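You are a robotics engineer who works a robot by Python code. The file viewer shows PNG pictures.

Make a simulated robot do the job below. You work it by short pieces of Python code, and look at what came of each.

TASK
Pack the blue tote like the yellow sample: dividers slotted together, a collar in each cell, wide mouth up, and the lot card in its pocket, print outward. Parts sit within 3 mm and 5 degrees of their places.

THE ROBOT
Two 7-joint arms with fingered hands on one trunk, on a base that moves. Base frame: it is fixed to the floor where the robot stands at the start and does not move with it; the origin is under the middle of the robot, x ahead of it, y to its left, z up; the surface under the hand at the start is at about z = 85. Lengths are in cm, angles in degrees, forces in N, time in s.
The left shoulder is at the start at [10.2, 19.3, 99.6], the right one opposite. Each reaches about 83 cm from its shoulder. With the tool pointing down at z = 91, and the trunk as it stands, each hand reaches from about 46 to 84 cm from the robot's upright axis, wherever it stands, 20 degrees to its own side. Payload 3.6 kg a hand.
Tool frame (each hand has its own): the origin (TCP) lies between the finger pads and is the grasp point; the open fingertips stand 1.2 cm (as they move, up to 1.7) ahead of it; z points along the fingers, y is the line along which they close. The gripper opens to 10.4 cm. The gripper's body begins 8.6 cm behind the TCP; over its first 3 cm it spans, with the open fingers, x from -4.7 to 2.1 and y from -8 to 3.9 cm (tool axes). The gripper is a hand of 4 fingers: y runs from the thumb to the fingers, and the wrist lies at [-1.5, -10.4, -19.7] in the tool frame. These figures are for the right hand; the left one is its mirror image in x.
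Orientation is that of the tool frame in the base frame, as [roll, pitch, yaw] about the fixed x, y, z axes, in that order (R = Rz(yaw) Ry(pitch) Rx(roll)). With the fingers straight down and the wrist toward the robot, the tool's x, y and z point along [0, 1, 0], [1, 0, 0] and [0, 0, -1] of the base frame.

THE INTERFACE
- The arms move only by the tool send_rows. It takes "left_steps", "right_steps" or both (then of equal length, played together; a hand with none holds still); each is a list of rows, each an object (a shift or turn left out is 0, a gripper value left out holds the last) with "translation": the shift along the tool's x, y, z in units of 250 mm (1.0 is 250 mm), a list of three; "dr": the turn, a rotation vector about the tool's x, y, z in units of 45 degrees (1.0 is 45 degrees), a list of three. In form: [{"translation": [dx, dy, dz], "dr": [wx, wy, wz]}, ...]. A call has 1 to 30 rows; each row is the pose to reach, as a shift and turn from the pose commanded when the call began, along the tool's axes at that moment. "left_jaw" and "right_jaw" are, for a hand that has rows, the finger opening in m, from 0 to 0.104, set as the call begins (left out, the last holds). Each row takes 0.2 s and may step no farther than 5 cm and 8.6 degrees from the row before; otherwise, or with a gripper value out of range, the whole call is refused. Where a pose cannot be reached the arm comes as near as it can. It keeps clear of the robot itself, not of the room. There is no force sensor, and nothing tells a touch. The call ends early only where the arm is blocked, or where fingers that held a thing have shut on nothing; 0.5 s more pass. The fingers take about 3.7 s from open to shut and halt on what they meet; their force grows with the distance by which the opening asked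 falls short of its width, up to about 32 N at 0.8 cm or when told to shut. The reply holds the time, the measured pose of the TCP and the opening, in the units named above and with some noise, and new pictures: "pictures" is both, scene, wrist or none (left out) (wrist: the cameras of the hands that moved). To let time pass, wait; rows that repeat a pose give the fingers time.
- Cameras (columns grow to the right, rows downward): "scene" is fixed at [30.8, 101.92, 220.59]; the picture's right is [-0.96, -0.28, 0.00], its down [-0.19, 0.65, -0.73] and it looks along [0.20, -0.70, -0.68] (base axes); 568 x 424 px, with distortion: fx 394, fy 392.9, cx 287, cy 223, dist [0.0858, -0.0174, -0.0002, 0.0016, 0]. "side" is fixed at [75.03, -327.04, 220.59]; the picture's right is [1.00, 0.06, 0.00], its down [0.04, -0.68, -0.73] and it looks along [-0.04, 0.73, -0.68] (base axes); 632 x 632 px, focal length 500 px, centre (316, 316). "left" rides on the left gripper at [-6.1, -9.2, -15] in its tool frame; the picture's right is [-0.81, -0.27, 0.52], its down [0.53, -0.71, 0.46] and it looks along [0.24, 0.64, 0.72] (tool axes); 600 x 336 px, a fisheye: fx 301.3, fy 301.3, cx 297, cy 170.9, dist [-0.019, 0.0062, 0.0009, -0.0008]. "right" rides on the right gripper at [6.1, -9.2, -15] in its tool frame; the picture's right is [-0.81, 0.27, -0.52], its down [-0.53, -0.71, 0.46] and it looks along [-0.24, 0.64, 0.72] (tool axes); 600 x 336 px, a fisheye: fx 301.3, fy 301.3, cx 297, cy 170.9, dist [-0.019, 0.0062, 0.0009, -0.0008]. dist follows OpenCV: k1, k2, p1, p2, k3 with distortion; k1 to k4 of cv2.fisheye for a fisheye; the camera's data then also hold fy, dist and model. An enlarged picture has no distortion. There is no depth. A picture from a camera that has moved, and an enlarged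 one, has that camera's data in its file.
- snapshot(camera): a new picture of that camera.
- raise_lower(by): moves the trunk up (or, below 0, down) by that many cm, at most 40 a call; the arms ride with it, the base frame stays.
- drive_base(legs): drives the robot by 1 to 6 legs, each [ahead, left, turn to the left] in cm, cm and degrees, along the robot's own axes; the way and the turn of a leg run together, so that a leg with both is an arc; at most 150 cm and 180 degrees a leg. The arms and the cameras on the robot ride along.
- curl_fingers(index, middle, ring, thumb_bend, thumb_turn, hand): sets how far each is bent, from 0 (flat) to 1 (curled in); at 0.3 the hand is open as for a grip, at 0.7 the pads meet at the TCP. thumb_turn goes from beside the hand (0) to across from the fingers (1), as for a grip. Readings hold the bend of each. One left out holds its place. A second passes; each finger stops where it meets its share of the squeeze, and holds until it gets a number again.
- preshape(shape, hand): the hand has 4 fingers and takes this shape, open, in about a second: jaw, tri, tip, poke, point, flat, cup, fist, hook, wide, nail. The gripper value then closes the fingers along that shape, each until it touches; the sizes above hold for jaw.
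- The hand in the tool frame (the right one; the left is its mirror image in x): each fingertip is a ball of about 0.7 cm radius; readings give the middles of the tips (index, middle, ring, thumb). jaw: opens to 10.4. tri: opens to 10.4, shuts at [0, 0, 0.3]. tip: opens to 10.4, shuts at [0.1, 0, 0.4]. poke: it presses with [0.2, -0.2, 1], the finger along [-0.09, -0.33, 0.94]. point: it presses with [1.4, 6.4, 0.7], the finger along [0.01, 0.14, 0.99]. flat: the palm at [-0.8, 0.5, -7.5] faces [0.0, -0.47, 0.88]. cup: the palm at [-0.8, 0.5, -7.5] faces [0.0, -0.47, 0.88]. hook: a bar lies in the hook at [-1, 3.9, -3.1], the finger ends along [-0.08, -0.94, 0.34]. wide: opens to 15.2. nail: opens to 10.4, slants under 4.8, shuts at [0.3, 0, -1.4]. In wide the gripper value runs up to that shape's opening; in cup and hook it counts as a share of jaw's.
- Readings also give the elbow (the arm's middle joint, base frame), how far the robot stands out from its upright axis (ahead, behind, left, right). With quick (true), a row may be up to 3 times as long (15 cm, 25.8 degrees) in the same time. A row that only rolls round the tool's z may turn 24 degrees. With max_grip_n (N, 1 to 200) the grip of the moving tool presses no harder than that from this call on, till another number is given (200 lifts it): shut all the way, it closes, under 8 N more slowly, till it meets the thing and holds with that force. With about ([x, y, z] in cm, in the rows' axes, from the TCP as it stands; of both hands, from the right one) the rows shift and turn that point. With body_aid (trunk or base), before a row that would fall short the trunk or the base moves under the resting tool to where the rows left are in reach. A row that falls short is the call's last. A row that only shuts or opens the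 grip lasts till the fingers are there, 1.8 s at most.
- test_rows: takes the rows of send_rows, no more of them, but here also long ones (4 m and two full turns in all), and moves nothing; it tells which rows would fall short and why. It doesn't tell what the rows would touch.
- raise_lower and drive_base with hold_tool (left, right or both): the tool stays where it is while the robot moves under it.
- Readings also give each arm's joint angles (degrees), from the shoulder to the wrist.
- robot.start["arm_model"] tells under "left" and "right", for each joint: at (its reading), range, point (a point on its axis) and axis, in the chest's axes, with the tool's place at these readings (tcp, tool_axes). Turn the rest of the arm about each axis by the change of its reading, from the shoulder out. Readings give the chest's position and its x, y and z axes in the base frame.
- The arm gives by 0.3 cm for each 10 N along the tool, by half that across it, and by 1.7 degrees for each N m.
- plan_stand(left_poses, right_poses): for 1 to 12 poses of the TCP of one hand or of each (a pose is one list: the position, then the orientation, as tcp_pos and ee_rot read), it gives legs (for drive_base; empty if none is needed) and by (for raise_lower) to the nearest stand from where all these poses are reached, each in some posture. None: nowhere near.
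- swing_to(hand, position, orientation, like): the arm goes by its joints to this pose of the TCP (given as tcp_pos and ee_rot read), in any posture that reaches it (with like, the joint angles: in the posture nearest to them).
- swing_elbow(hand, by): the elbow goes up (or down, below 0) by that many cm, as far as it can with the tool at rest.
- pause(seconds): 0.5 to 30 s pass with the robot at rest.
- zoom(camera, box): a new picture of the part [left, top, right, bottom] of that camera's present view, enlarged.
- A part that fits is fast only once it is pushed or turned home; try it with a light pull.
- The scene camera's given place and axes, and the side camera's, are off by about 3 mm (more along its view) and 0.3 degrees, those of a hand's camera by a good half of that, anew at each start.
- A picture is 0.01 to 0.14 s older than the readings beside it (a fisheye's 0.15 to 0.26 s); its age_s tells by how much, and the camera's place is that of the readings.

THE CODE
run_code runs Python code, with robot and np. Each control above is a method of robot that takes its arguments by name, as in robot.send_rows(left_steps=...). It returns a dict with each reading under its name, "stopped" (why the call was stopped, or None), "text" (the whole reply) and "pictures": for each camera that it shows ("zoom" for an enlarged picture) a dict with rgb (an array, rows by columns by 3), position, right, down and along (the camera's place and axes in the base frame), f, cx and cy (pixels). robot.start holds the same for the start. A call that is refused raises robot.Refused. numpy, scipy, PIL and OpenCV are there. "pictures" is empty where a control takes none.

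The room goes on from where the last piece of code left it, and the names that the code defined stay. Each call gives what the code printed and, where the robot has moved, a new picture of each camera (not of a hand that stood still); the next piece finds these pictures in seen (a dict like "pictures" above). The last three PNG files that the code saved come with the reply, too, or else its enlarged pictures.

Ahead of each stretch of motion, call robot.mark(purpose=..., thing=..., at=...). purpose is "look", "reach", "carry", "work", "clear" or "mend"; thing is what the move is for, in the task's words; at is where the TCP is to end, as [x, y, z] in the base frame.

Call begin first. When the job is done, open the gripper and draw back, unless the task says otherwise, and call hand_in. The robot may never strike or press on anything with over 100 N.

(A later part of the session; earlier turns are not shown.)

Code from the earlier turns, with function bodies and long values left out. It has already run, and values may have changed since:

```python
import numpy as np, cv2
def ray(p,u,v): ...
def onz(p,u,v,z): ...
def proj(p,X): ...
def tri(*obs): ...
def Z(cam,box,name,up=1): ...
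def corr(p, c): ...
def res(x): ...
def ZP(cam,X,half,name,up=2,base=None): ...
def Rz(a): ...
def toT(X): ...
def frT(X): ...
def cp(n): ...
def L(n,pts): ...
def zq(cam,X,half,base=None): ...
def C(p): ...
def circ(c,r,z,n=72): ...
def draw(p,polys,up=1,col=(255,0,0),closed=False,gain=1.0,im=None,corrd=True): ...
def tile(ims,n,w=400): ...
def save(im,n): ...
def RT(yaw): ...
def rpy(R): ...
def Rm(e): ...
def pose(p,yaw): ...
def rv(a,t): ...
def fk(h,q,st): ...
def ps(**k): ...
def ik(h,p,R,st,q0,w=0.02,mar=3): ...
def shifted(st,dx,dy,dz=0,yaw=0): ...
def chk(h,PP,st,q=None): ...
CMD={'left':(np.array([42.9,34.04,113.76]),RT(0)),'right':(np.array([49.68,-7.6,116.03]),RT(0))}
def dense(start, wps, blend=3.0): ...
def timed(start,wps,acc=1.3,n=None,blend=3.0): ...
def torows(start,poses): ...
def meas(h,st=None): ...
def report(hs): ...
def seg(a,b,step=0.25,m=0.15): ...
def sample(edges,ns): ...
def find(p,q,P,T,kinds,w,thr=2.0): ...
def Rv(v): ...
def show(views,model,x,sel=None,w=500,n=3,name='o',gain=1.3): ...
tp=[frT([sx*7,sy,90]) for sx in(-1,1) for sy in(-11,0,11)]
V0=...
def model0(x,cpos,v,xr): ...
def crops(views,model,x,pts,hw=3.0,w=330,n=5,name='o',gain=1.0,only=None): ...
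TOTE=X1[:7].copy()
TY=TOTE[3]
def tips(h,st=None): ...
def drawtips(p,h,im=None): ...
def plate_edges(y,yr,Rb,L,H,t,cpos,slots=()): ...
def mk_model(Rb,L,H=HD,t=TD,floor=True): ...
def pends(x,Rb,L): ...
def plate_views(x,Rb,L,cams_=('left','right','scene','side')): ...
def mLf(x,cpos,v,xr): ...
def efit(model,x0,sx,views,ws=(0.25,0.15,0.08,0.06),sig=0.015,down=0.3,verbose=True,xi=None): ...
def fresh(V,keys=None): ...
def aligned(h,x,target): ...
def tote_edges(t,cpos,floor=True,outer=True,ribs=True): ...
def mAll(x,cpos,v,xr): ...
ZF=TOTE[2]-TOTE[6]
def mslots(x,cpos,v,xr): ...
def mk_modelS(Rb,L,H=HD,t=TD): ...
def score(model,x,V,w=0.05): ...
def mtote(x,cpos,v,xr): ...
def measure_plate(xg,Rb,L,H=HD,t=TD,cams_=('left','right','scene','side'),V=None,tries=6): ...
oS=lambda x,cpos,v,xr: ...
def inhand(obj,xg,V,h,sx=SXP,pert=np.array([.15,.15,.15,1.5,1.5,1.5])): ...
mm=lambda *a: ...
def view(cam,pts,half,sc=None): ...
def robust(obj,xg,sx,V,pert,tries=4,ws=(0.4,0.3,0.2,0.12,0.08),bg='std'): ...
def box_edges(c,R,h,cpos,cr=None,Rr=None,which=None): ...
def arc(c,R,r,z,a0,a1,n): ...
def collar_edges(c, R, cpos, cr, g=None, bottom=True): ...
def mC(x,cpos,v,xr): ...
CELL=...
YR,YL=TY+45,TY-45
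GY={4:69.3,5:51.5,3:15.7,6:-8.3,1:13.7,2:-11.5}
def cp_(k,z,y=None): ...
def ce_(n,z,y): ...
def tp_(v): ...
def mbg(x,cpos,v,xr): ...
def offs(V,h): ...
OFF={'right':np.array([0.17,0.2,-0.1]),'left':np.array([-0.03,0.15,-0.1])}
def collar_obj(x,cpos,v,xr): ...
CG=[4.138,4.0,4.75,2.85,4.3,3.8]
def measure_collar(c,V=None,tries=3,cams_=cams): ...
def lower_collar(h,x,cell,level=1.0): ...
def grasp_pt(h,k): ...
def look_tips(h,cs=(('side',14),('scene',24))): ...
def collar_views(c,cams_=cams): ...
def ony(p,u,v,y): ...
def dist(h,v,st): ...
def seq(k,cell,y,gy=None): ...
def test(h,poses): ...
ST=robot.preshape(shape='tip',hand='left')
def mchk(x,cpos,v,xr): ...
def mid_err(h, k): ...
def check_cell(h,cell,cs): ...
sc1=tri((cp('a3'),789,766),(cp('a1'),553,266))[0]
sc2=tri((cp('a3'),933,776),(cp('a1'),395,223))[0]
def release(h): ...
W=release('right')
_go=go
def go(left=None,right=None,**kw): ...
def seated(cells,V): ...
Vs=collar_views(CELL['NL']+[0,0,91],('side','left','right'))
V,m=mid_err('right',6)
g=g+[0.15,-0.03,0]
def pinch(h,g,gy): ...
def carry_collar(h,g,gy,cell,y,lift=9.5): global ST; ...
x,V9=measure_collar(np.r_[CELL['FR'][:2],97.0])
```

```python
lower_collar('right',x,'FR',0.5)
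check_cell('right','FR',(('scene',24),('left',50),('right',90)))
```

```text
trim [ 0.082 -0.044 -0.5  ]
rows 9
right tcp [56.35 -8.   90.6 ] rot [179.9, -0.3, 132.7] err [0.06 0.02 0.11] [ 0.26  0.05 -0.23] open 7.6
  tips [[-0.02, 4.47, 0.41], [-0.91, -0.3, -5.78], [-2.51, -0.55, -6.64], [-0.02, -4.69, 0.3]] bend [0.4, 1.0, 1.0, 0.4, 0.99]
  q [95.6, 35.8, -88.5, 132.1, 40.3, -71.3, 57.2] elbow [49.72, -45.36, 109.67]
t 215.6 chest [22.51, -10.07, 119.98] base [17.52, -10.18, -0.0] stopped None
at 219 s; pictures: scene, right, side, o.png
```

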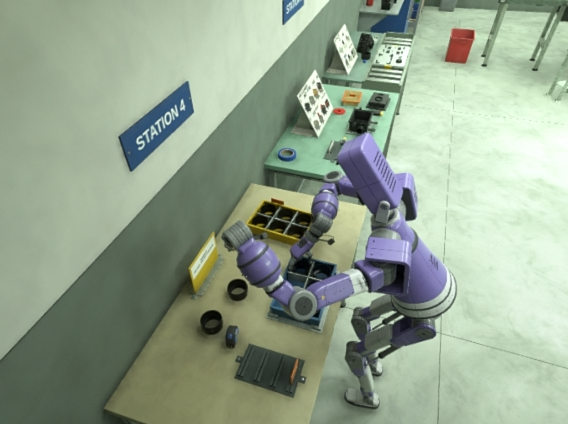

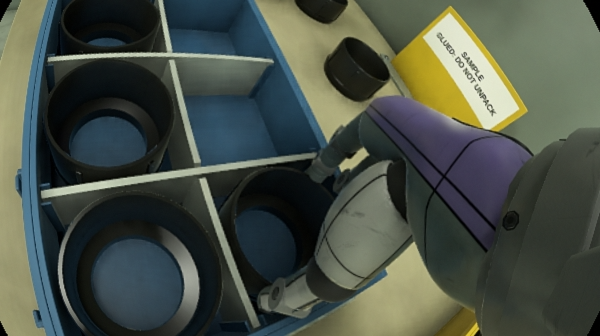

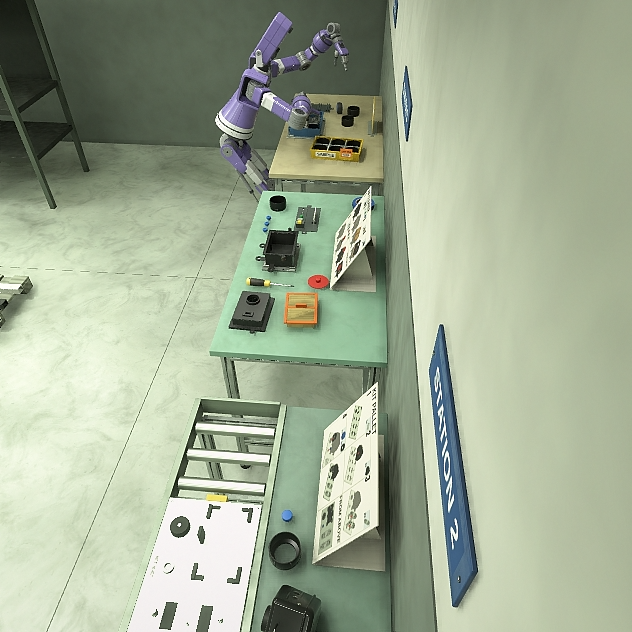

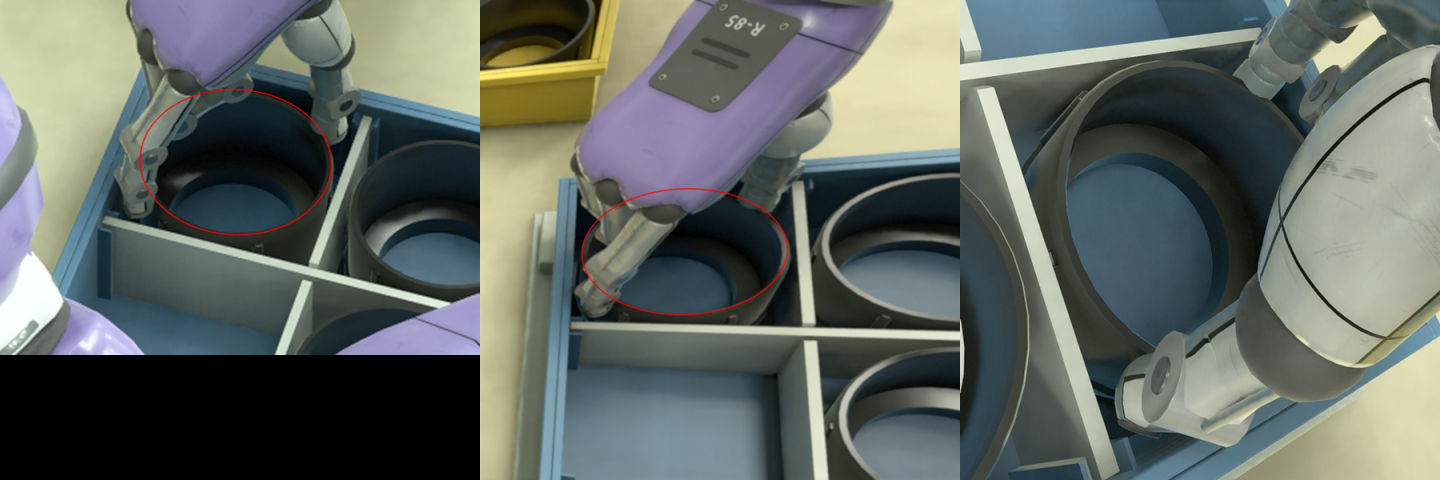

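```python
def release(h):
    p,R=CMD[h]
    robot.mark(purpose='clear',thing='collar',at=[float(p[0]),float(p[1]),float(p[2]+5)])
    go(**{h:[],h+'_jaw':0.09},n=1)
    t=np.array(ST[h+'_fingertips']);assert t[0,1]-t[3,1]>9.7
    return [(p+[0,0,1.8],R,0.8,0),(p+[0,0,7],R,3,3.5)]
sb=([64,-27,103],RT(45))
r=test('right',[(CMD['right'][0]+[0,0,7],CMD['right'][1]),sb]);assert 'every row' in r['text']
W=release('right')
OFF['left']=np.array([-0.03,0.15,-0.08])
g=grasp_pt('left',2)
robot.mark(purpose='reach',thing='collar',at=[float(a) for a in g])
CSTAT={}
go(right=W+[sb],left=[(g+[0,0,9],RT(GY[2]),4.2,4),(g+[0,0,3.5],RT(GY[2]),1.3)],left_jaw=0.096)
V,m=mid_err('left',2)
save(tile(look_tips('left'),2,520),'o')
```

```text
every row is in reach
rows 1
right tcp [56.38 -7.96 90.55] rot [179.8, -0.3, 132.7] err [0.09 0.06 0.06] [ 0.33 -0.02 -0.23] open 9.11
  tips [[-0.03, 4.91, 0.56], [-0.85, -0.32, -4.63], [-2.52, -0.77, -5.67], [-0.06, -5.1, 0.34]] bend [0.36, 0.93, 0.95, 0.34, 0.98]
  q [95.5, 35.8, -88.5, 132.1, 40.1, -71.3, 57.2] elbow [49.51, -45.11, 109.98]
t 222.6 chest [22.53, -10.05, 119.97] base [17.52, -10.17, -0.0] stopped None
rows 12
left tcp [78.54  9.45 93.03] rot [-179.7, -0.2, 78.2] err [-0.05  0.04 -0.11] [ 0.26  0.25 -0.3 ] open 9.29
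  tips [[0.01, 5.56, 0.26], [0.8, -0.23, -4.63], [2.45, -0.76, -5.55], [-0.02, -5.57, 0.34]] bend [0.34, 0.93, 0.95, 0.32, 0.97]
  q [79.1, 41.6, -46.6, 94.7, 46.9, -74.0, 26.5] elbow [45.34, 28.5, 105.31]
right tcp [ 63.76 -26.94 103.19] rot [179.9, 0.1, 134.5] err [-0.24  0.06  0.19] [-0.   -0.14 -0.5 ] open 9.13
  tips [[-0.02, 5.18, 0.36], [-0.85, -0.32, -4.63], [-2.52, -0.77, -5.67], [-0.05, -5.28, 0.31]] bend [0.35, 0.93, 0.95, 0.34, 0.98]
  q [107.8, 67.4, -72.7, 122.8, 85.3, -63.3, 11.6] elbow [38.93, -56.95, 117.86]
t 225.8 chest [22.51, -10.06, 119.99] base [17.52, -10.18, -0.0] stopped None
left c [-0.19 -0.35 -0.18  0.05  0.19 -0.2 ] n 205 med 0.016 posespread 0.000
camera offset [ 0.147 -0.177  0.354] hand-collar [0.099 0.004 3.176]
at 226 s; pictures: scene, right, left, side, o.png
```

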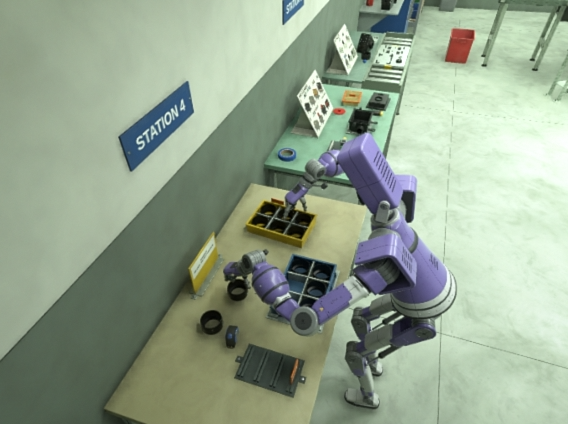

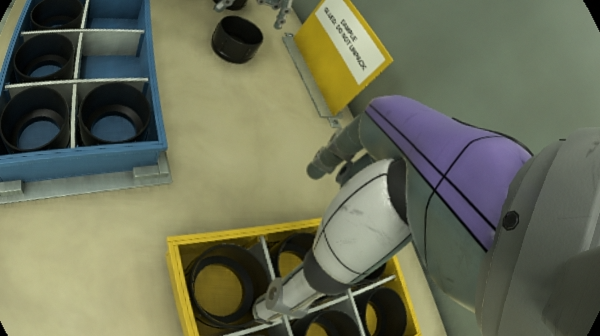

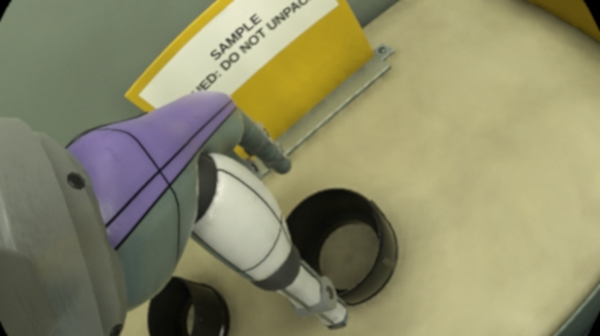

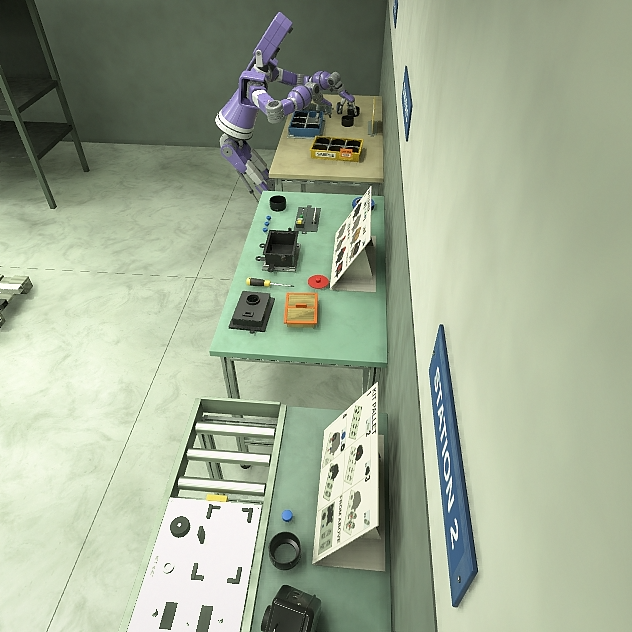

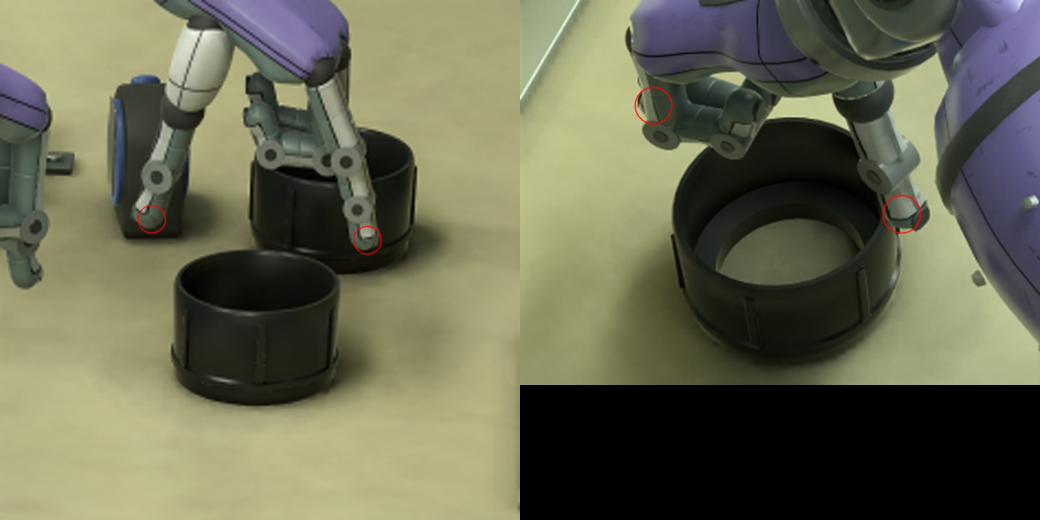

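```python
pinch('left',g,GY[2]);ONTABLE=[1]
chk('left',{'up':cp_(2,99),'FMh':ce_('FM',99,YL),'FM':ce_('FM',90.5,YL)},ST)
OFF['left']=np.array([-0.05,0.22,-0.08])
carry_collar('left',g,GY[2],'FM',YL)
x,V9=measure_collar(np.r_[CELL['FM'][:2],97.0])
```

```text
rows 1
left tcp [78.48  9.4  89.71] rot [-179.8, -0.1, 78.2] err [-0.11 -0.01  0.07] [ 0.14  0.18 -0.3 ] open 7.99
  tips [[0.03, 4.53, 0.37], [0.79, -0.25, -5.09], [2.44, -0.7, -6.04], [0.06, -4.74, 0.37]] bend [0.4, 0.96, 0.98, 0.39, 0.99]
  q [75.7, 41.0, -47.3, 92.8, 44.6, -69.7, 26.2] elbow [44.57, 28.38, 104.54]
t 228.6 chest [22.51, -10.06, 120.0] base [17.51, -10.18, -0.0] stopped None
up         [ 85.  41. -45.  96.  50. -81.  27.] 0.00 0.00 elbow [ 47.  28. 108.] d 44.5
FMh        [ 74.  58. -43. 140.  68. -78.  23.] 0.00 0.00 elbow [ 39.  35. 108.] d 26.0
FM         [ 61.  59. -49. 137.  54. -67.  20.] 0.00 0.00 elbow [ 36.  35. 106.] d 27.5
left tcp [56.08  1.58 96.38] rot [-179.9, -0.2, 42.9] err [-0.2   0.01 -0.06] [ 0.21 -0.08 -0.03] open 8.12
  tips [[0.03, 4.53, 0.37], [0.84, -0.31, -5.95], [2.49, -0.44, -6.47], [0.06, -4.74, 0.37]] bend [0.4, 1.0, 1.0, 0.39, 0.99]
  q [66.6, 57.8, -41.3, 140.0, 63.4, -76.2, 21.0] elbow [38.03, 34.63, 106.86]
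t 232.2 chest [22.34, -9.97, 120.06] base [17.51, -10.18, -0.0] stopped None
scene c [ 0.06 -0.59 -0.07  0.02  0.2   0.06] n 184 med 0.023 posespread 0.000
side c [-0.01 -0.05  0.06 -0.02  0.15  0.11] n 411 med 0.021 posespread 0.000
left c [-0.02 -0.33  0.08 -0.07 -0.08 -0.21] n 353 med 0.008 posespread 0.000
right c [-0.14 -0.04 -0.34  0.07  0.08 -0.23] n 668 med 0.011 posespread 0.000
scores [257, 180, 256] 251
top T [ 4.572  0.171 96.994] tilt [ 0.06  -0.417] bottom T [ 4.606  0.177 92.244] sd [0.019 0.019 0.012 0.19  0.241]
at 232 s; pictures: scene, left, side, o.png
```

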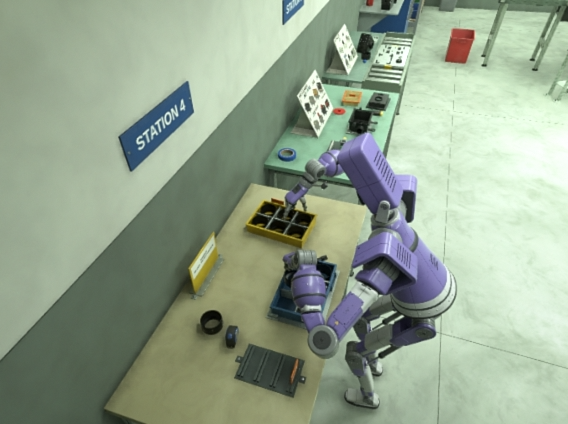

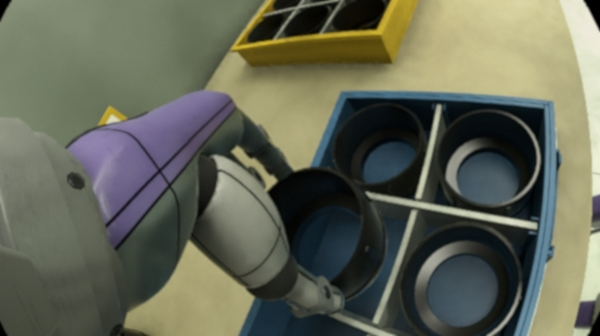

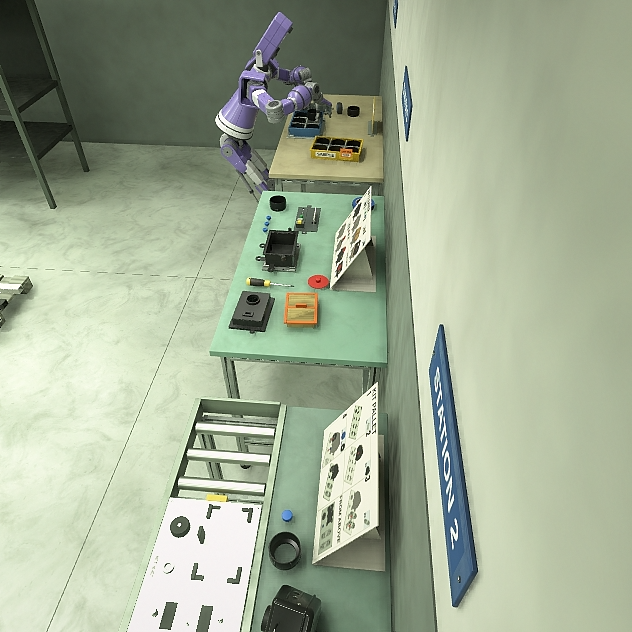

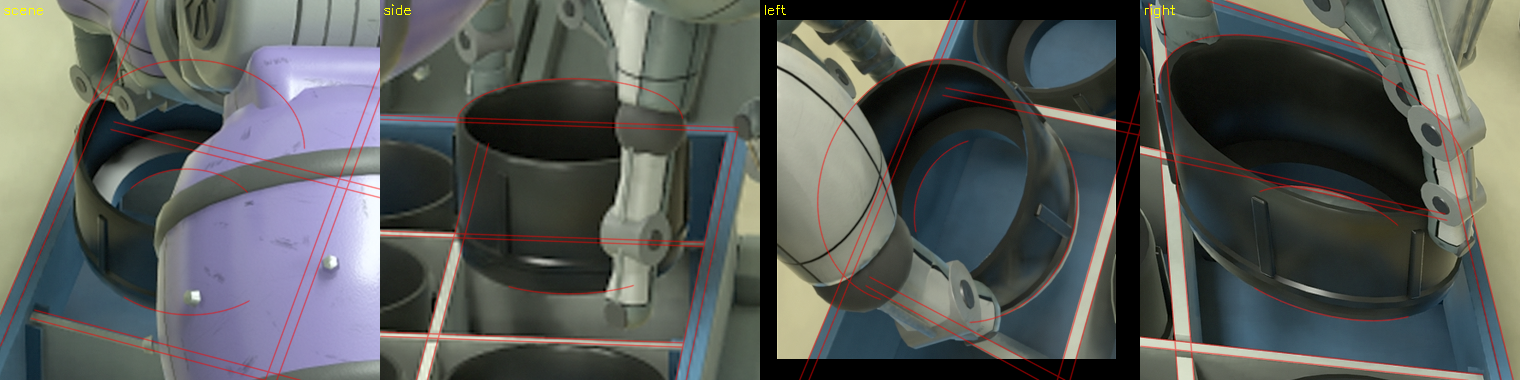

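```python
CSTAT={'right':V9['right']['c'].copy()}
def debias(h,x):
    y=x.copy();y[:2]-=0.5*(meas(h)[0]-CMD[h][0])[:2];return y
lower_collar('left',debias('left',x),'FM',0.5)
check_cell('left','FM',(('side',14),('right',50),('left',90)))
```

```text
trim [ 0.045 -0.172 -0.5  ]
rows 9
left tcp [56.44  1.52 90.53] rot [-179.6, 0.3, 42.9] err [0.11 0.13 0.09] [ 0.12  0.28 -0.03] open 8.12
  tips [[0.03, 4.53, 0.37], [0.84, -0.31, -5.95], [2.49, -0.44, -6.47], [0.06, -4.74, 0.37]] bend [0.4, 1.0, 1.0, 0.39, 0.99]
  q [59.2, 58.0, -46.5, 136.6, 54.3, -67.9, 18.5] elbow [35.84, 34.85, 105.04]
t 234.4 chest [22.33, -9.97, 120.09] base [17.52, -10.18, -0.0] stopped None
at 234 s; pictures: scene, left, side, o.png
```

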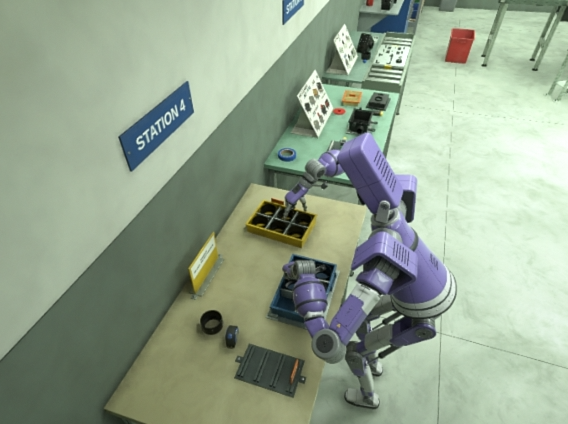

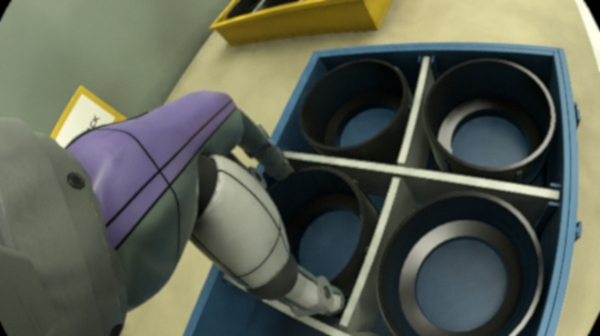

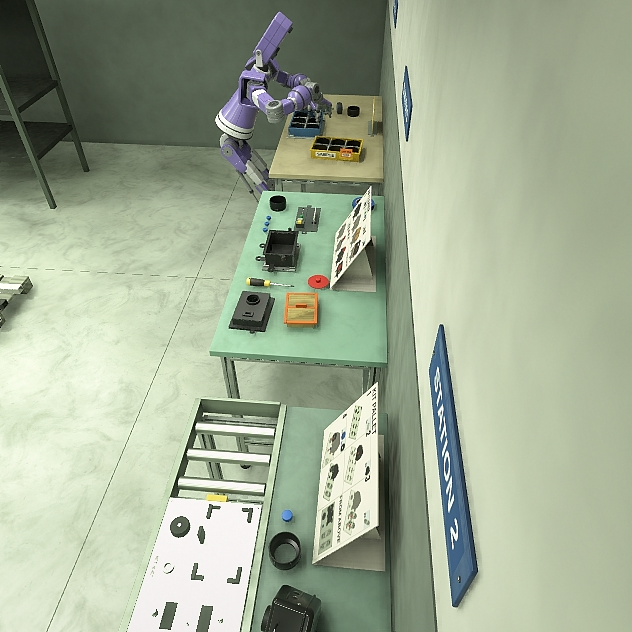

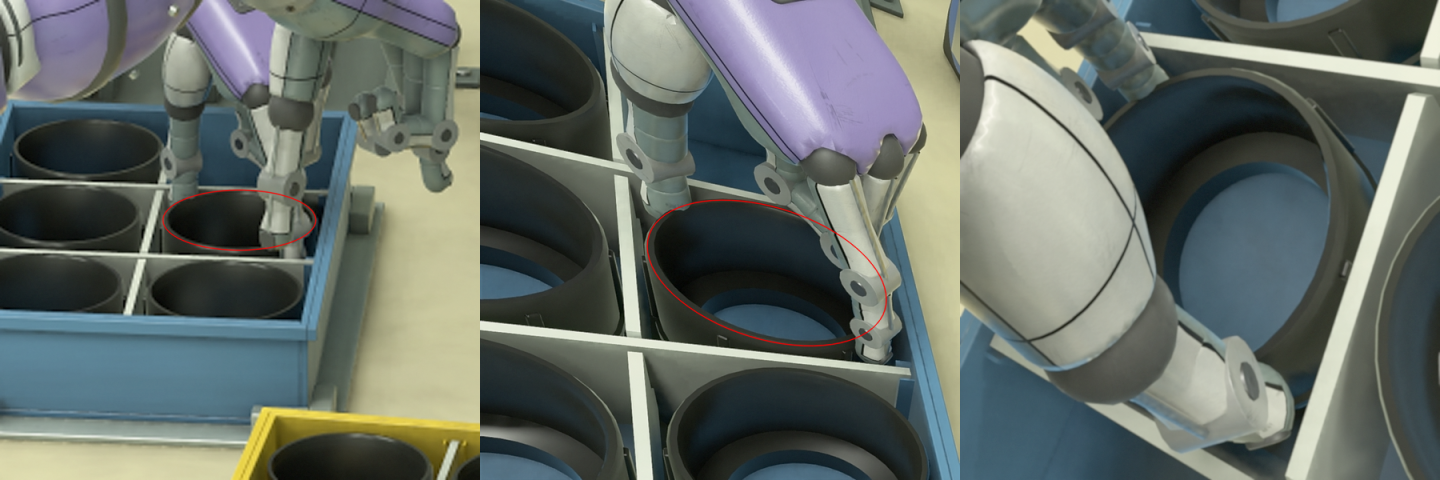

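```python
W=release('left')
OFF['left']=np.array([0.03,0.12,-0.08])
g=grasp_pt('left',1)
robot.mark(purpose='reach',thing='collar',at=[float(a) for a in g])
go(left=W+[(g+[0,0,8.5],RT(GY[1]),4.2,3.5),(g+[0,0,4.0],RT(GY[1]),1.3)])
V,m=mid_err('left',1)
save(tile(look_tips('left',(('side',16),('scene',30))),2,520),'o')
```

```text
rows 1
left tcp [56.42  1.55 90.53] rot [-179.6, 0.3, 42.9] err [0.09 0.16 0.09] [ 0.12  0.28 -0.03] open 8.87
  tips [[0.0, 5.02, 0.37], [0.8, -0.24, -5.03], [2.54, -0.64, -5.74], [-0.02, -5.36, 0.27]] bend [0.36, 0.95, 0.96, 0.36, 0.98]
  q [59.2, 58.0, -46.5, 136.6, 54.3, -68.0, 18.5] elbow [35.84, 34.85, 105.04]
t 235.9 chest [22.32, -9.96, 120.09] base [17.51, -10.17, -0.0] stopped None
rows 16
left tcp [82.47 26.84 93.65] rot [-180.0, -0.1, 103.6] err [-0.12  0.12  0.01] [ 0.1   0.02 -0.1 ] open 8.78
  tips [[-0.04, 5.2, 0.38], [0.82, -0.34, -4.71], [2.48, -0.68, -5.64], [-0.02, -5.36, 0.27]] bend [0.35, 0.93, 0.95, 0.36, 0.98]
  q [80.8, 46.9, -40.6, 75.9, 43.3, -71.3, 29.6] elbow [44.12, 30.58, 107.7]
t 239.5 chest [22.33, -9.96, 120.08] base [17.51, -10.18, -0.0] stopped None
left c [-0.18 -0.31 -0.38 -0.05  0.14 -0.17] n 145 med 0.016 posespread 0.000
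camera offset [ 0.033 -0.147  0.479] hand-collar [-0.03   0.103  3.921]
at 240 s; pictures: scene, left, side, o.png
```

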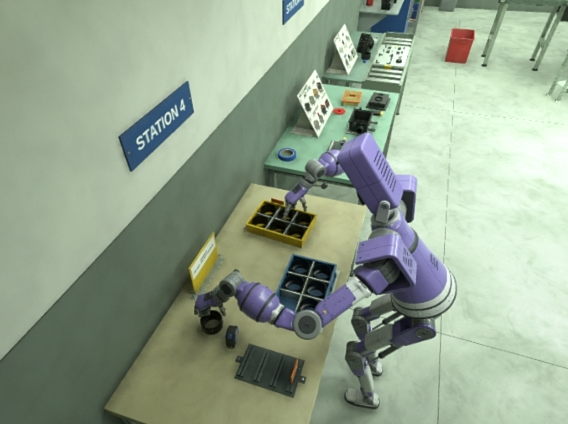

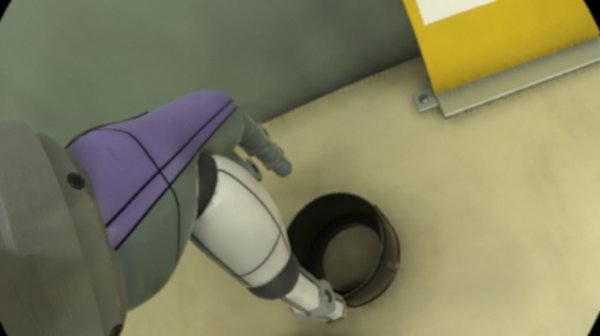

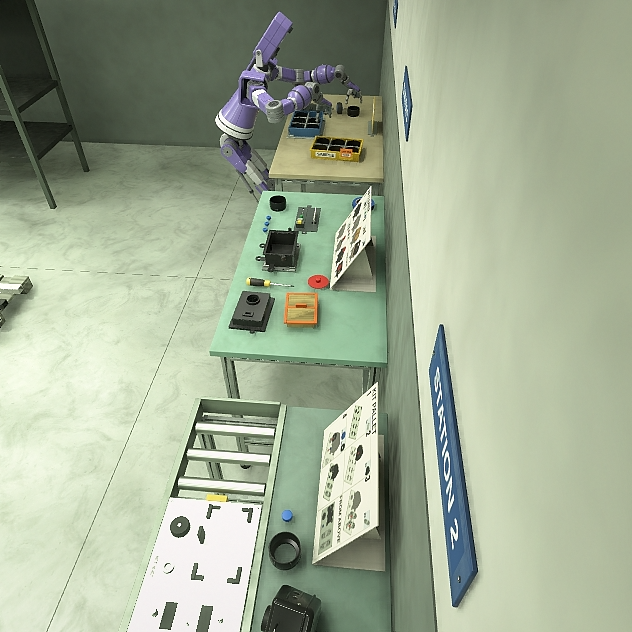

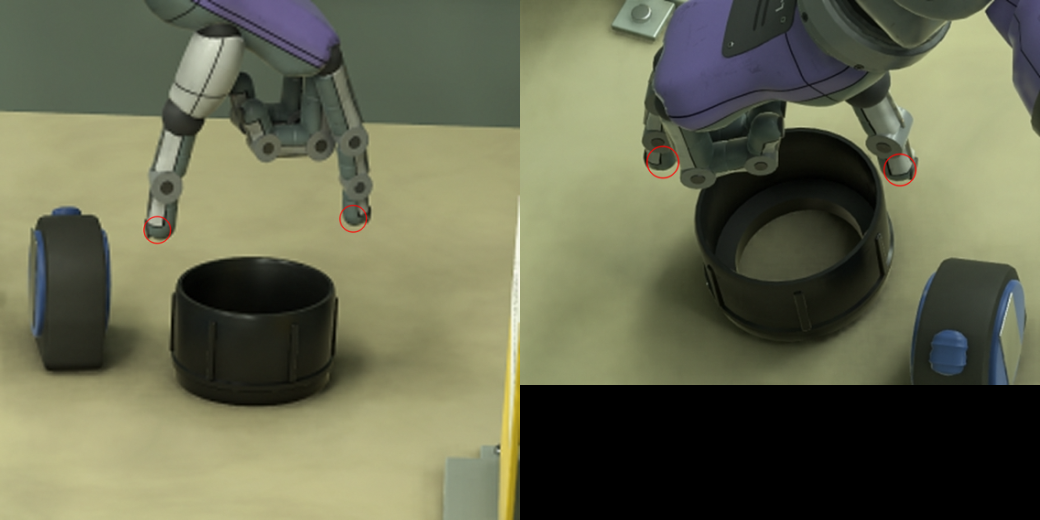

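```python
def pinch(h,g,gy):
    go(**{h:[(g,RT(gy),0.9)],h+'_jaw':0.096},quiet=True)
    go(**{h:[],h+'_jaw':0.0},n=1,max_grip_n=12)
    t=np.array(ST[h+'_fingertips']);assert 8.9<t[0,1]-t[3,1]<9.7
pinch('left',g,GY[1]);ONTABLE=[]
r=test('left',seq(1,'FL',YL)[2:]);assert 'every row' in r['text']
OFF['left']=np.array([-0.03,0.05,-0.08])
carry_collar('left',g,GY[1],'FL',YL,lift=11)
x,V9=measure_collar(np.r_[CELL['FL'][:2],97.0])
```

```text
rows 1
left tcp [82.54 26.9  89.72] rot [179.9, -0.1, 103.6] err [-0.05  0.18  0.08] [ 0.12 -0.07 -0.1 ] open 7.72
  tips [[-0.01, 4.52, 0.35], [0.81, -0.26, -5.29], [2.53, -0.68, -6.1], [0.01, -4.87, 0.25]] bend [0.4, 0.97, 0.99, 0.4, 0.99]
  q [77.2, 45.7, -41.0, 73.7, 41.5, -66.3, 29.9] elbow [43.36, 30.39, 106.51]
t 242.4 chest [22.34, -9.96, 120.08] base [17.51, -10.18, -0.0] stopped None
every row is in reach
left tcp [56.57 10.95 96.42] rot [-179.9, -0.3, 43.2] err [-0.07  0.08 -0.02] [ 0.28 -0.15  0.27] open 7.72
  tips [[-0.01, 4.52, 0.35], [0.76, -0.27, -5.81], [2.48, -0.51, -6.46], [0.01, -4.87, 0.25]] bend [0.4, 1.0, 1.0, 0.4, 0.99]
  q [53.8, 79.6, -30.1, 135.1, 79.8, -58.2, 3.4] elbow [29.65, 39.61, 114.02]
t 246.7 chest [22.35, -9.96, 120.02] base [17.51, -10.18, -0.0] stopped None
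scene c [ 0.06 -0.6  -0.07  0.03  0.2   0.05] n 188 med 0.011 posespread 0.000
side c [-0.01 -0.05  0.06 -0.02  0.15  0.11] n 436 med 0.019 posespread 0.000
left c [-0.05 -0.3   0.09 -0.11 -0.03 -0.15] n 473 med 0.011 posespread 0.000
right c [-0.14 -0.05 -0.35  0.05  0.08 -0.23] n 644 med 0.012 posespread 0.000
scores [262, 264, 262] 263
top T [ 4.648  9.546 96.998] tilt [-0.129 -0.022] bottom T [ 4.65   9.536 92.248] sd [0.018 0.017 0.011 0.191 0.246]
at 247 s; pictures: scene, left, side, o.png
```

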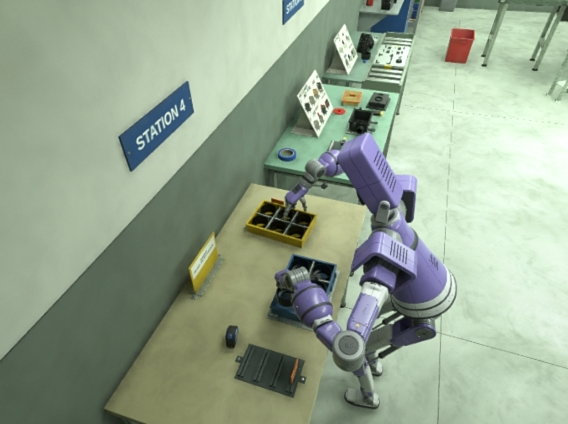

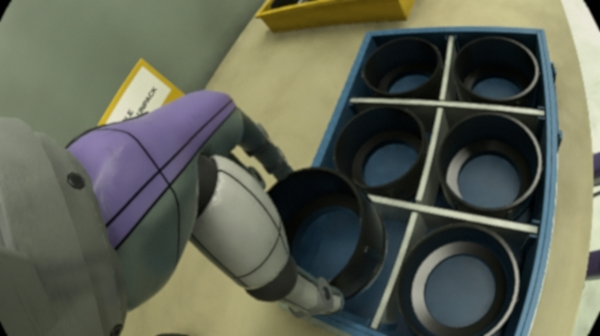

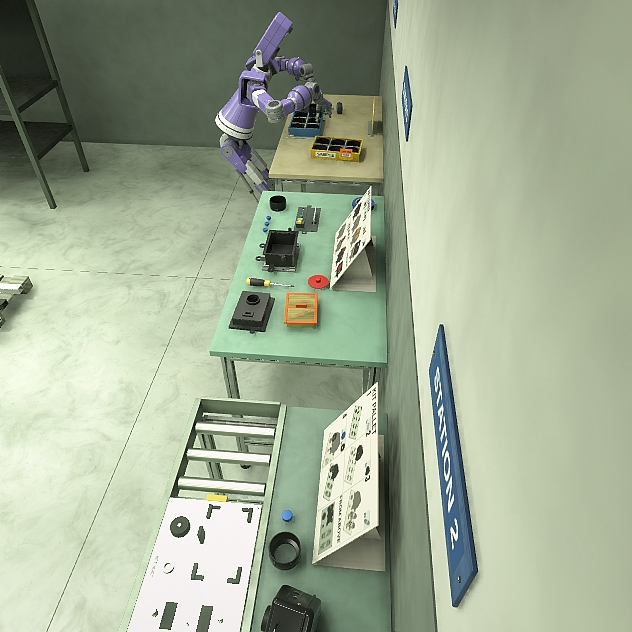

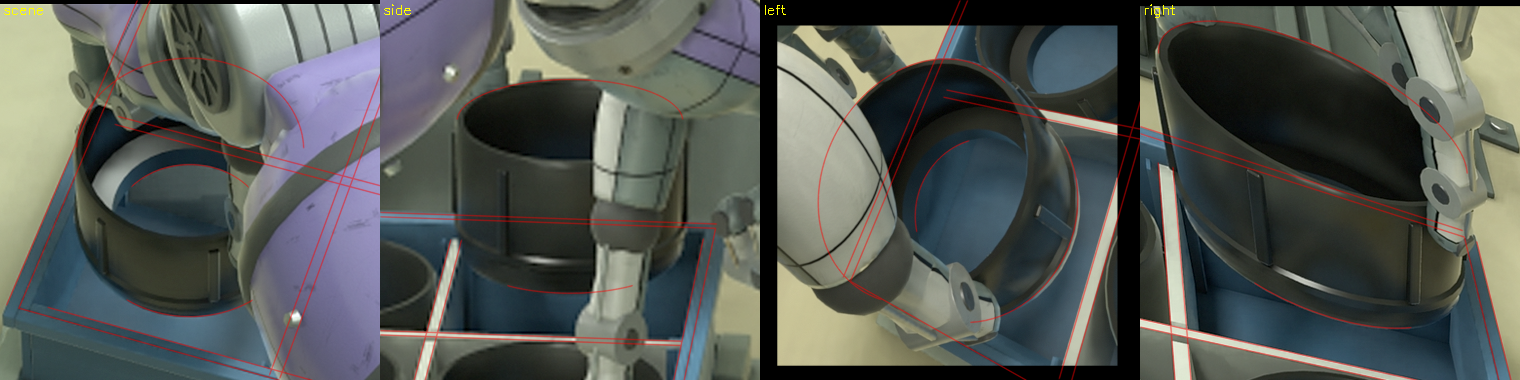

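```python
lower_collar('left',debias('left',x),'FL',0.5)
check_cell('left','FL',(('scene',24),('right',45),('left',90)))
cardp=[pose([46.3,37.6,91.3],-2),pose([46.3,37.6,100],-2),pose([41,-5.2,92],-2),pose([41,-5.2,100],-2)]
print(ps(left_poses=cardp))
for d in [(-12,0),(-17.5,0),(-22,0)]:
    print(d);chk('left',dict(zip('abcd',[cardp[1],cardp[0],cardp[3],cardp[2]])),shifted(ST,*d))
```

```text
trim [ 0.051 -0.025 -0.5  ]
rows 9
left tcp [56.7  10.87 90.45] rot [-179.9, -0.3, 43.2] err [0.   0.02 0.02] [ 0.21 -0.16  0.27] open 7.65
  tips [[-0.01, 4.52, 0.35], [0.76, -0.27, -5.81], [2.5, -0.38, -6.67], [0.01, -4.87, 0.25]] bend [0.41, 1.0, 1.0, 0.4, 0.99]
  q [48.5, 77.4, -36.8, 132.0, 70.4, -50.8, 2.5] elbow [29.63, 39.4, 112.35]
t 248.9 chest [22.32, -9.96, 120.11] base [17.52, -10.18, -0.0] stopped None
legs: [[-7.5, 7.5, 0.0]]
by: 0.0
(-12, 0)
a          [ 65. 111. -52. 112.  97. -37.   6.] 0.00 0.00 elbow [  8.  39. 127.] d 38.4
b          [ 60. 105. -61. 110.  85. -25.  13.] 0.00 0.00 elbow [ 10.  40. 124.] d 39.3
c          [ 105.   30.  -77.  141.   55. -112.   98.] 2.10 3.08 elbow [ 40.  22. 114.] d 25.6
d          [  94.   33.  -89.  141.   34. -106.   97.] 1.48 1.76 elbow [ 38.  24. 109.] d 25.6
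(-17.5, 0)
a          [ 57.  98. -37. 103.  91. -46.   8.] 0.00 0.00 elbow [  7.  40. 123.] d 42.1
b          [ 52.  94. -44. 101.  83. -35.  11.] 0.00 0.00 elbow [  8.  41. 120.] d 42.8
c          [  93.   32.  -66.  138.   45. -112.   83.] 0.00 0.00 elbow [ 33.  24. 109.] d 27.1
d          [  85.   35.  -76.  136.   30. -103.   83.] 0.00 0.00 elbow [ 30.  25. 106.] d 28.1
(-22, 0)
a          [ 60.  83. -27.  94.  81. -60.   6.] 0.00 0.00 elbow [  7.  40. 116.] d 45.3
b          [ 51.  81. -31.  92.  78. -47.   6.] 0.00 0.00 elbow [  7.  40. 114.] d 46.0
c          [  85.   28.  -56.  129.   38. -112.   69.] 0.00 0.00 elbow [ 28.  22. 106.] d 31.2
d          [  77.   32.  -64.  127.   27. -101.   70.] 0.00 0.00 elbow [ 25.  23. 102.] d 32.1
at 249 s; pictures: scene, left, side, o.png
```

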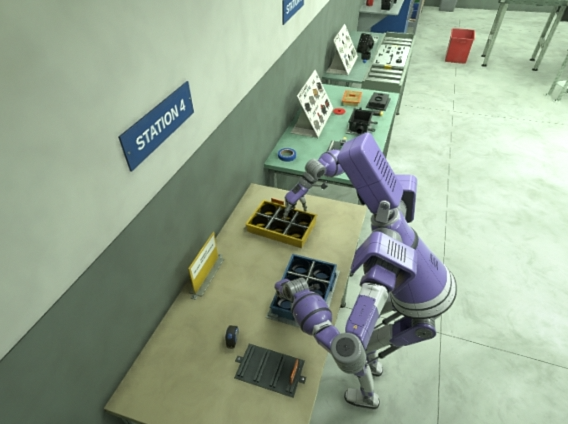

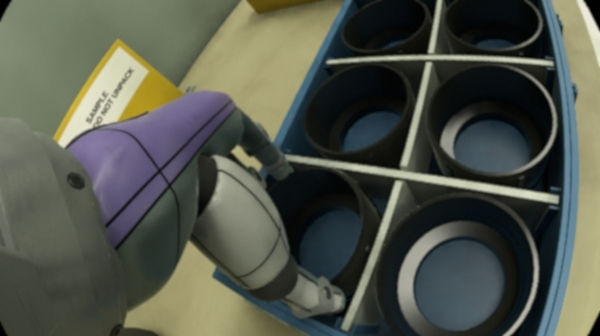

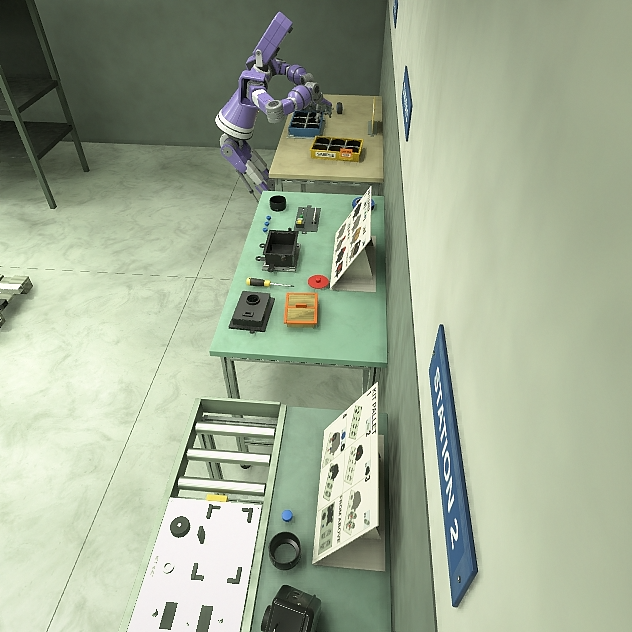

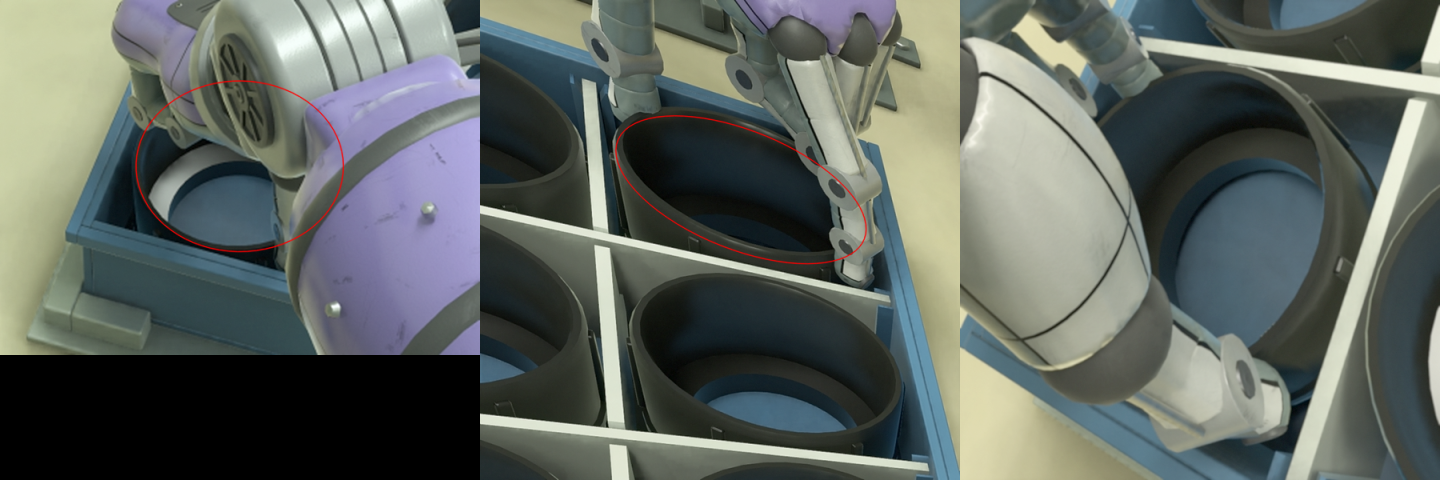

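```python
W=release('left')
go(left=W,quiet=True)
robot.mark(purpose='reach',thing='lot card',at=[46.3,37.65,91.4])
ST=robot.drive_base(legs=[[-19,5,0]]);print(ST['stopped'])
ST=robot.preshape(shape='tri',hand='left')
for h in CMD: CMD[h]=meas(h)
report(['left','right']);CSTAT={}
test('left',[tp_(v) for v in [cardp[1],cardp[0],cardp[1],cardp[3],cardp[2]]])
Vs={'left':view('left',tp,55),'right':view('right',tp,50),'scene':view('scene',[frT([0,-7,90]),frT([0,7,90])],32),'side':view('side',[frT([0,0,90])],22)}
efit(mbg,[0],[1],Vs,ws=(0.5,0.3,0.2,0.1),verbose=False)
x,m=seated(list(CELL),Vs)
crops(Vs,m,x,[frT([0,-5,90]),frT([0,5,90])],hw=11,w=380,n=4,gain=1.3,name='o2',only=['scene','side'])
```

```text
rows 1
left tcp [56.67 10.87 90.46] rot [-179.9, -0.3, 43.2] err [-0.03  0.02  0.03] [ 0.21 -0.16  0.27] open 8.91
  tips [[-0.09, 5.01, 0.52], [0.82, -0.42, -4.77], [2.53, -0.67, -5.6], [-0.09, -5.11, 0.32]] bend [0.36, 0.93, 0.95, 0.36, 0.98]
  q [48.5, 77.4, -36.8, 132.1, 70.4, -50.9, 2.5] elbow [29.63, 39.4, 112.35]
t 250.4 chest [22.32, -9.96, 120.11] base [17.51, -10.18, -0.0] stopped None
None
left tcp [37.74 15.93 97.37] rot [-179.9, -0.3, 43.2] err [0. 0. 0.] [0. 0. 0.] open 10.02
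  tips [[-0.82, 5.73, 0.45], [0.78, 5.29, 0.41], [2.48, -0.65, -5.44], [0.03, -5.95, 0.15]] bend [0.31, 0.35, 0.95, 0.33, 0.98]
  q [56.4, 79.5, -30.8, 135.2, 81.1, -59.5, 3.8] elbow [10.89, 44.64, 114.13]
right tcp [ 44.98 -21.99 103.14] rot [179.9, 0.1, 134.5] err [0. 0. 0.] [0. 0. 0.] open 9.13
  tips [[-0.02, 5.18, 0.36], [-0.85, -0.32, -4.63], [-2.52, -0.77, -5.67], [-0.05, -5.28, 0.31]] bend [0.35, 0.93, 0.95, 0.34, 0.98]
  q [107.6, 67.3, -72.8, 122.8, 85.1, -63.1, 11.6] elbow [19.9, -52.01, 117.85]
t 255.1 chest [3.68, -5.08, 120.08] base [-1.06, -5.24, 0.1] stopped None
every row is in reach
NR off [-0.04 -0.05  0.04] sd [0.01 0.01 0.01]
NM off [-0.01  0.19 -0.09] sd [0.01 0.01 0.01]
NL off [ 0.17 -0.13 -0.07] sd [0.01 0.01 0.01]
FR off [-0.08  0.   -0.01] sd [0.02 0.02 0.01]
FM off [-0.17  0.15 -0.02] sd [0.02 0.02 0.01]
FL off [ 0.05 -0.12 -0.06] sd [0.02 0.02 0.01]
at 255 s; pictures: scene, right, left, side, o2.png
```

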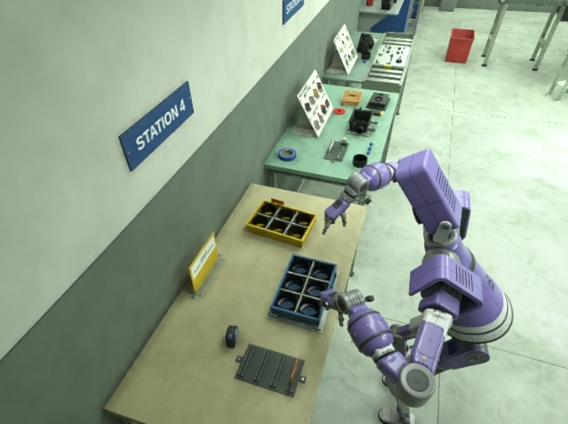

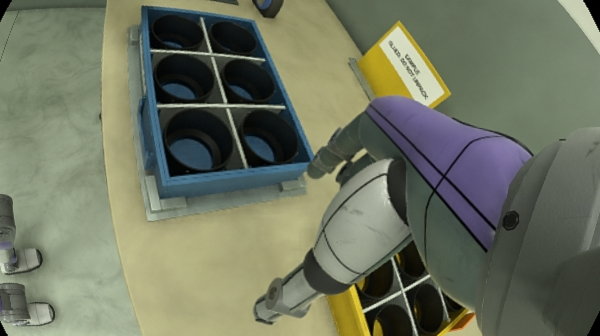

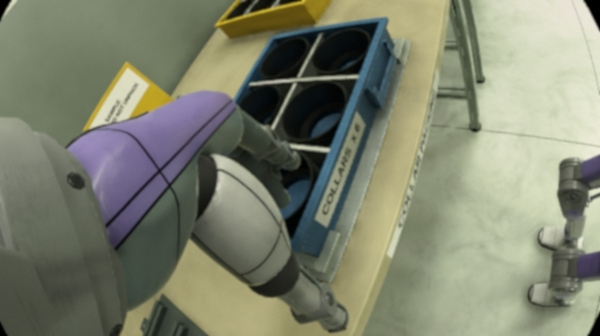

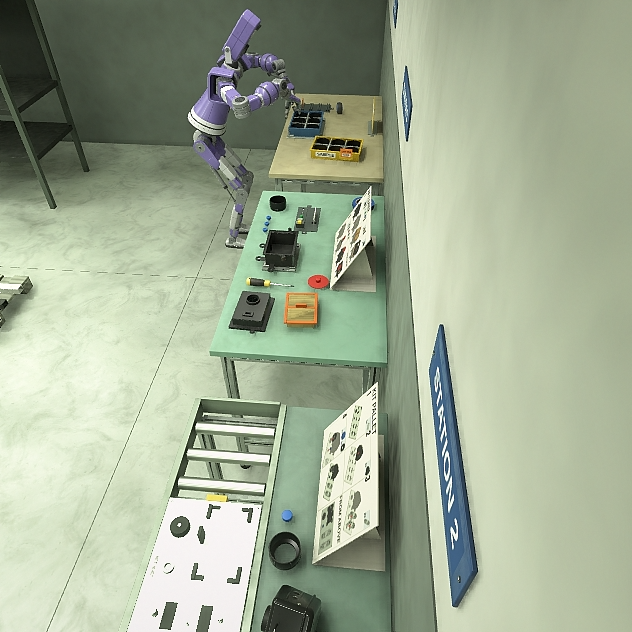

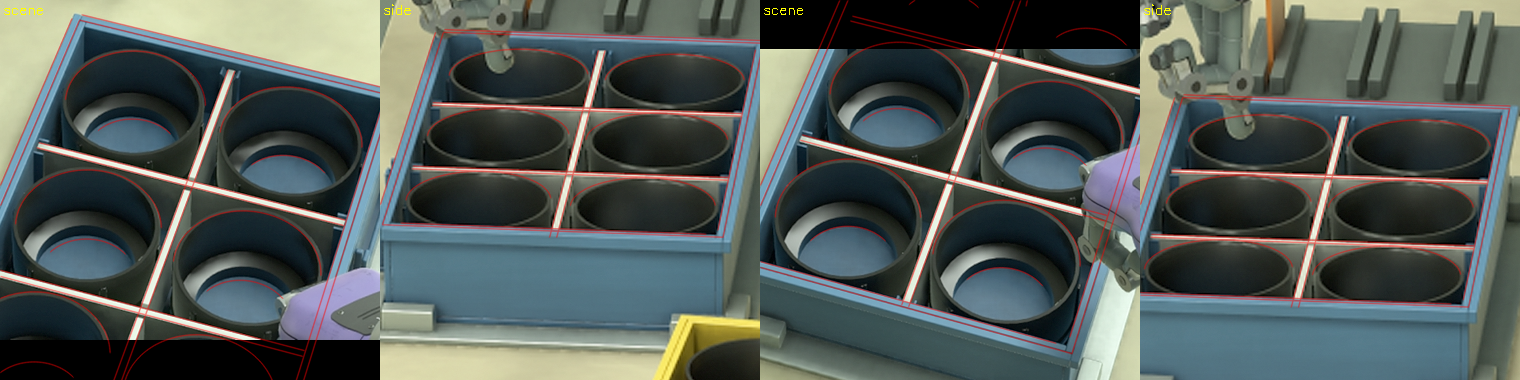

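```python
CSTAT={'right':Vs['right']['c'].copy()}
PK=[-6.97,3.68,-10.66,90.3,89.8,87.5]
def pocket_edges(k,cpos,kr):
    yc,hw,xf,zs,zf,zb=k;E=[];R=Rz(TY)
    for s in(-1,1):
        E+=box_edges(frT([(xf-10.17)/2,yc+s*(hw+0.15),(zs+zb)/2]),R,[(-xf-10.17)/2,0.15,(zs-zb)/2],cpos,frT([-10.4,kr[0]+s*3.8,89]),R,which=lambda ax,q:q.get(2,1)>0)
        E+=box_edges(frT([xf-0.13,yc+s*(hw-0.1),zf-0.6]),R,[0.13,0.4,0.6],cpos,frT([-10.8,kr[0]+s*3.6,89]),R,which=lambda ax,q:q.get(2,1)>0)
    E+=box_edges(frT([xf-0.13,yc,zb+0.5]),R,[0.13,hw+0.3,0.5],cpos,frT([-10.8,kr[0],88]),R,which=lambda ax,q:ax==1)
    return E
mP=lambda x,cpos,v,xr:tote_edges(TOTE,cpos,floor=False)+pocket_edges(x,cpos,xr)
pc=frT([-10.5,-7,89])
d1['cam']='right'
VP={'r0':{'imgs':[d1]+V0['right']['imgs'][:6],'c0':V0['right']['c'].copy(),'sc':np.full(6,0.02),'cam':'right'},
    'right':view('right',[pc],32),'left':view('left',[pc],30),'scene':view('scene',[pc],24)}
for k in('left','right'): VP[k]['imgs']+=Vs[k]['imgs'];VP[k]['c0']=Vs[k]['c'].copy();VP[k]['sc']=np.full(6,0.05)
k,sd=efit(mP,PK,[.2,.2,.1,.4,.4,.4],VP,ws=(0.3,0.2,0.12,0.07,0.05));print(k,sd)
crops(VP,mP,k,[pc],hw=5,w=700,n=2,gain=1.4)
```

```text
r0 c [-0.18  0.04  0.01 -0.04 -0.01 -0.24] n 589 med 0.013 posespread 0.000
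right c [-0.11 -0.03 -0.27  0.04  0.11 -0.23] n 601 med 0.010 posespread 0.000
left c [ 0.35 -0.13 -0.31 -0.2  -0.08 -0.17] n 392 med 0.012 posespread 0.000
scene c [ 0.06 -0.59 -0.08  0.02  0.2   0.05] n 259 med 0.027 posespread 0.000
[ -6.865   3.775 -10.657  90.68   89.794  87.385] [0.01  0.007 0.006 0.024 0.023 0.027]
at 255 s; pictures: o.png
```

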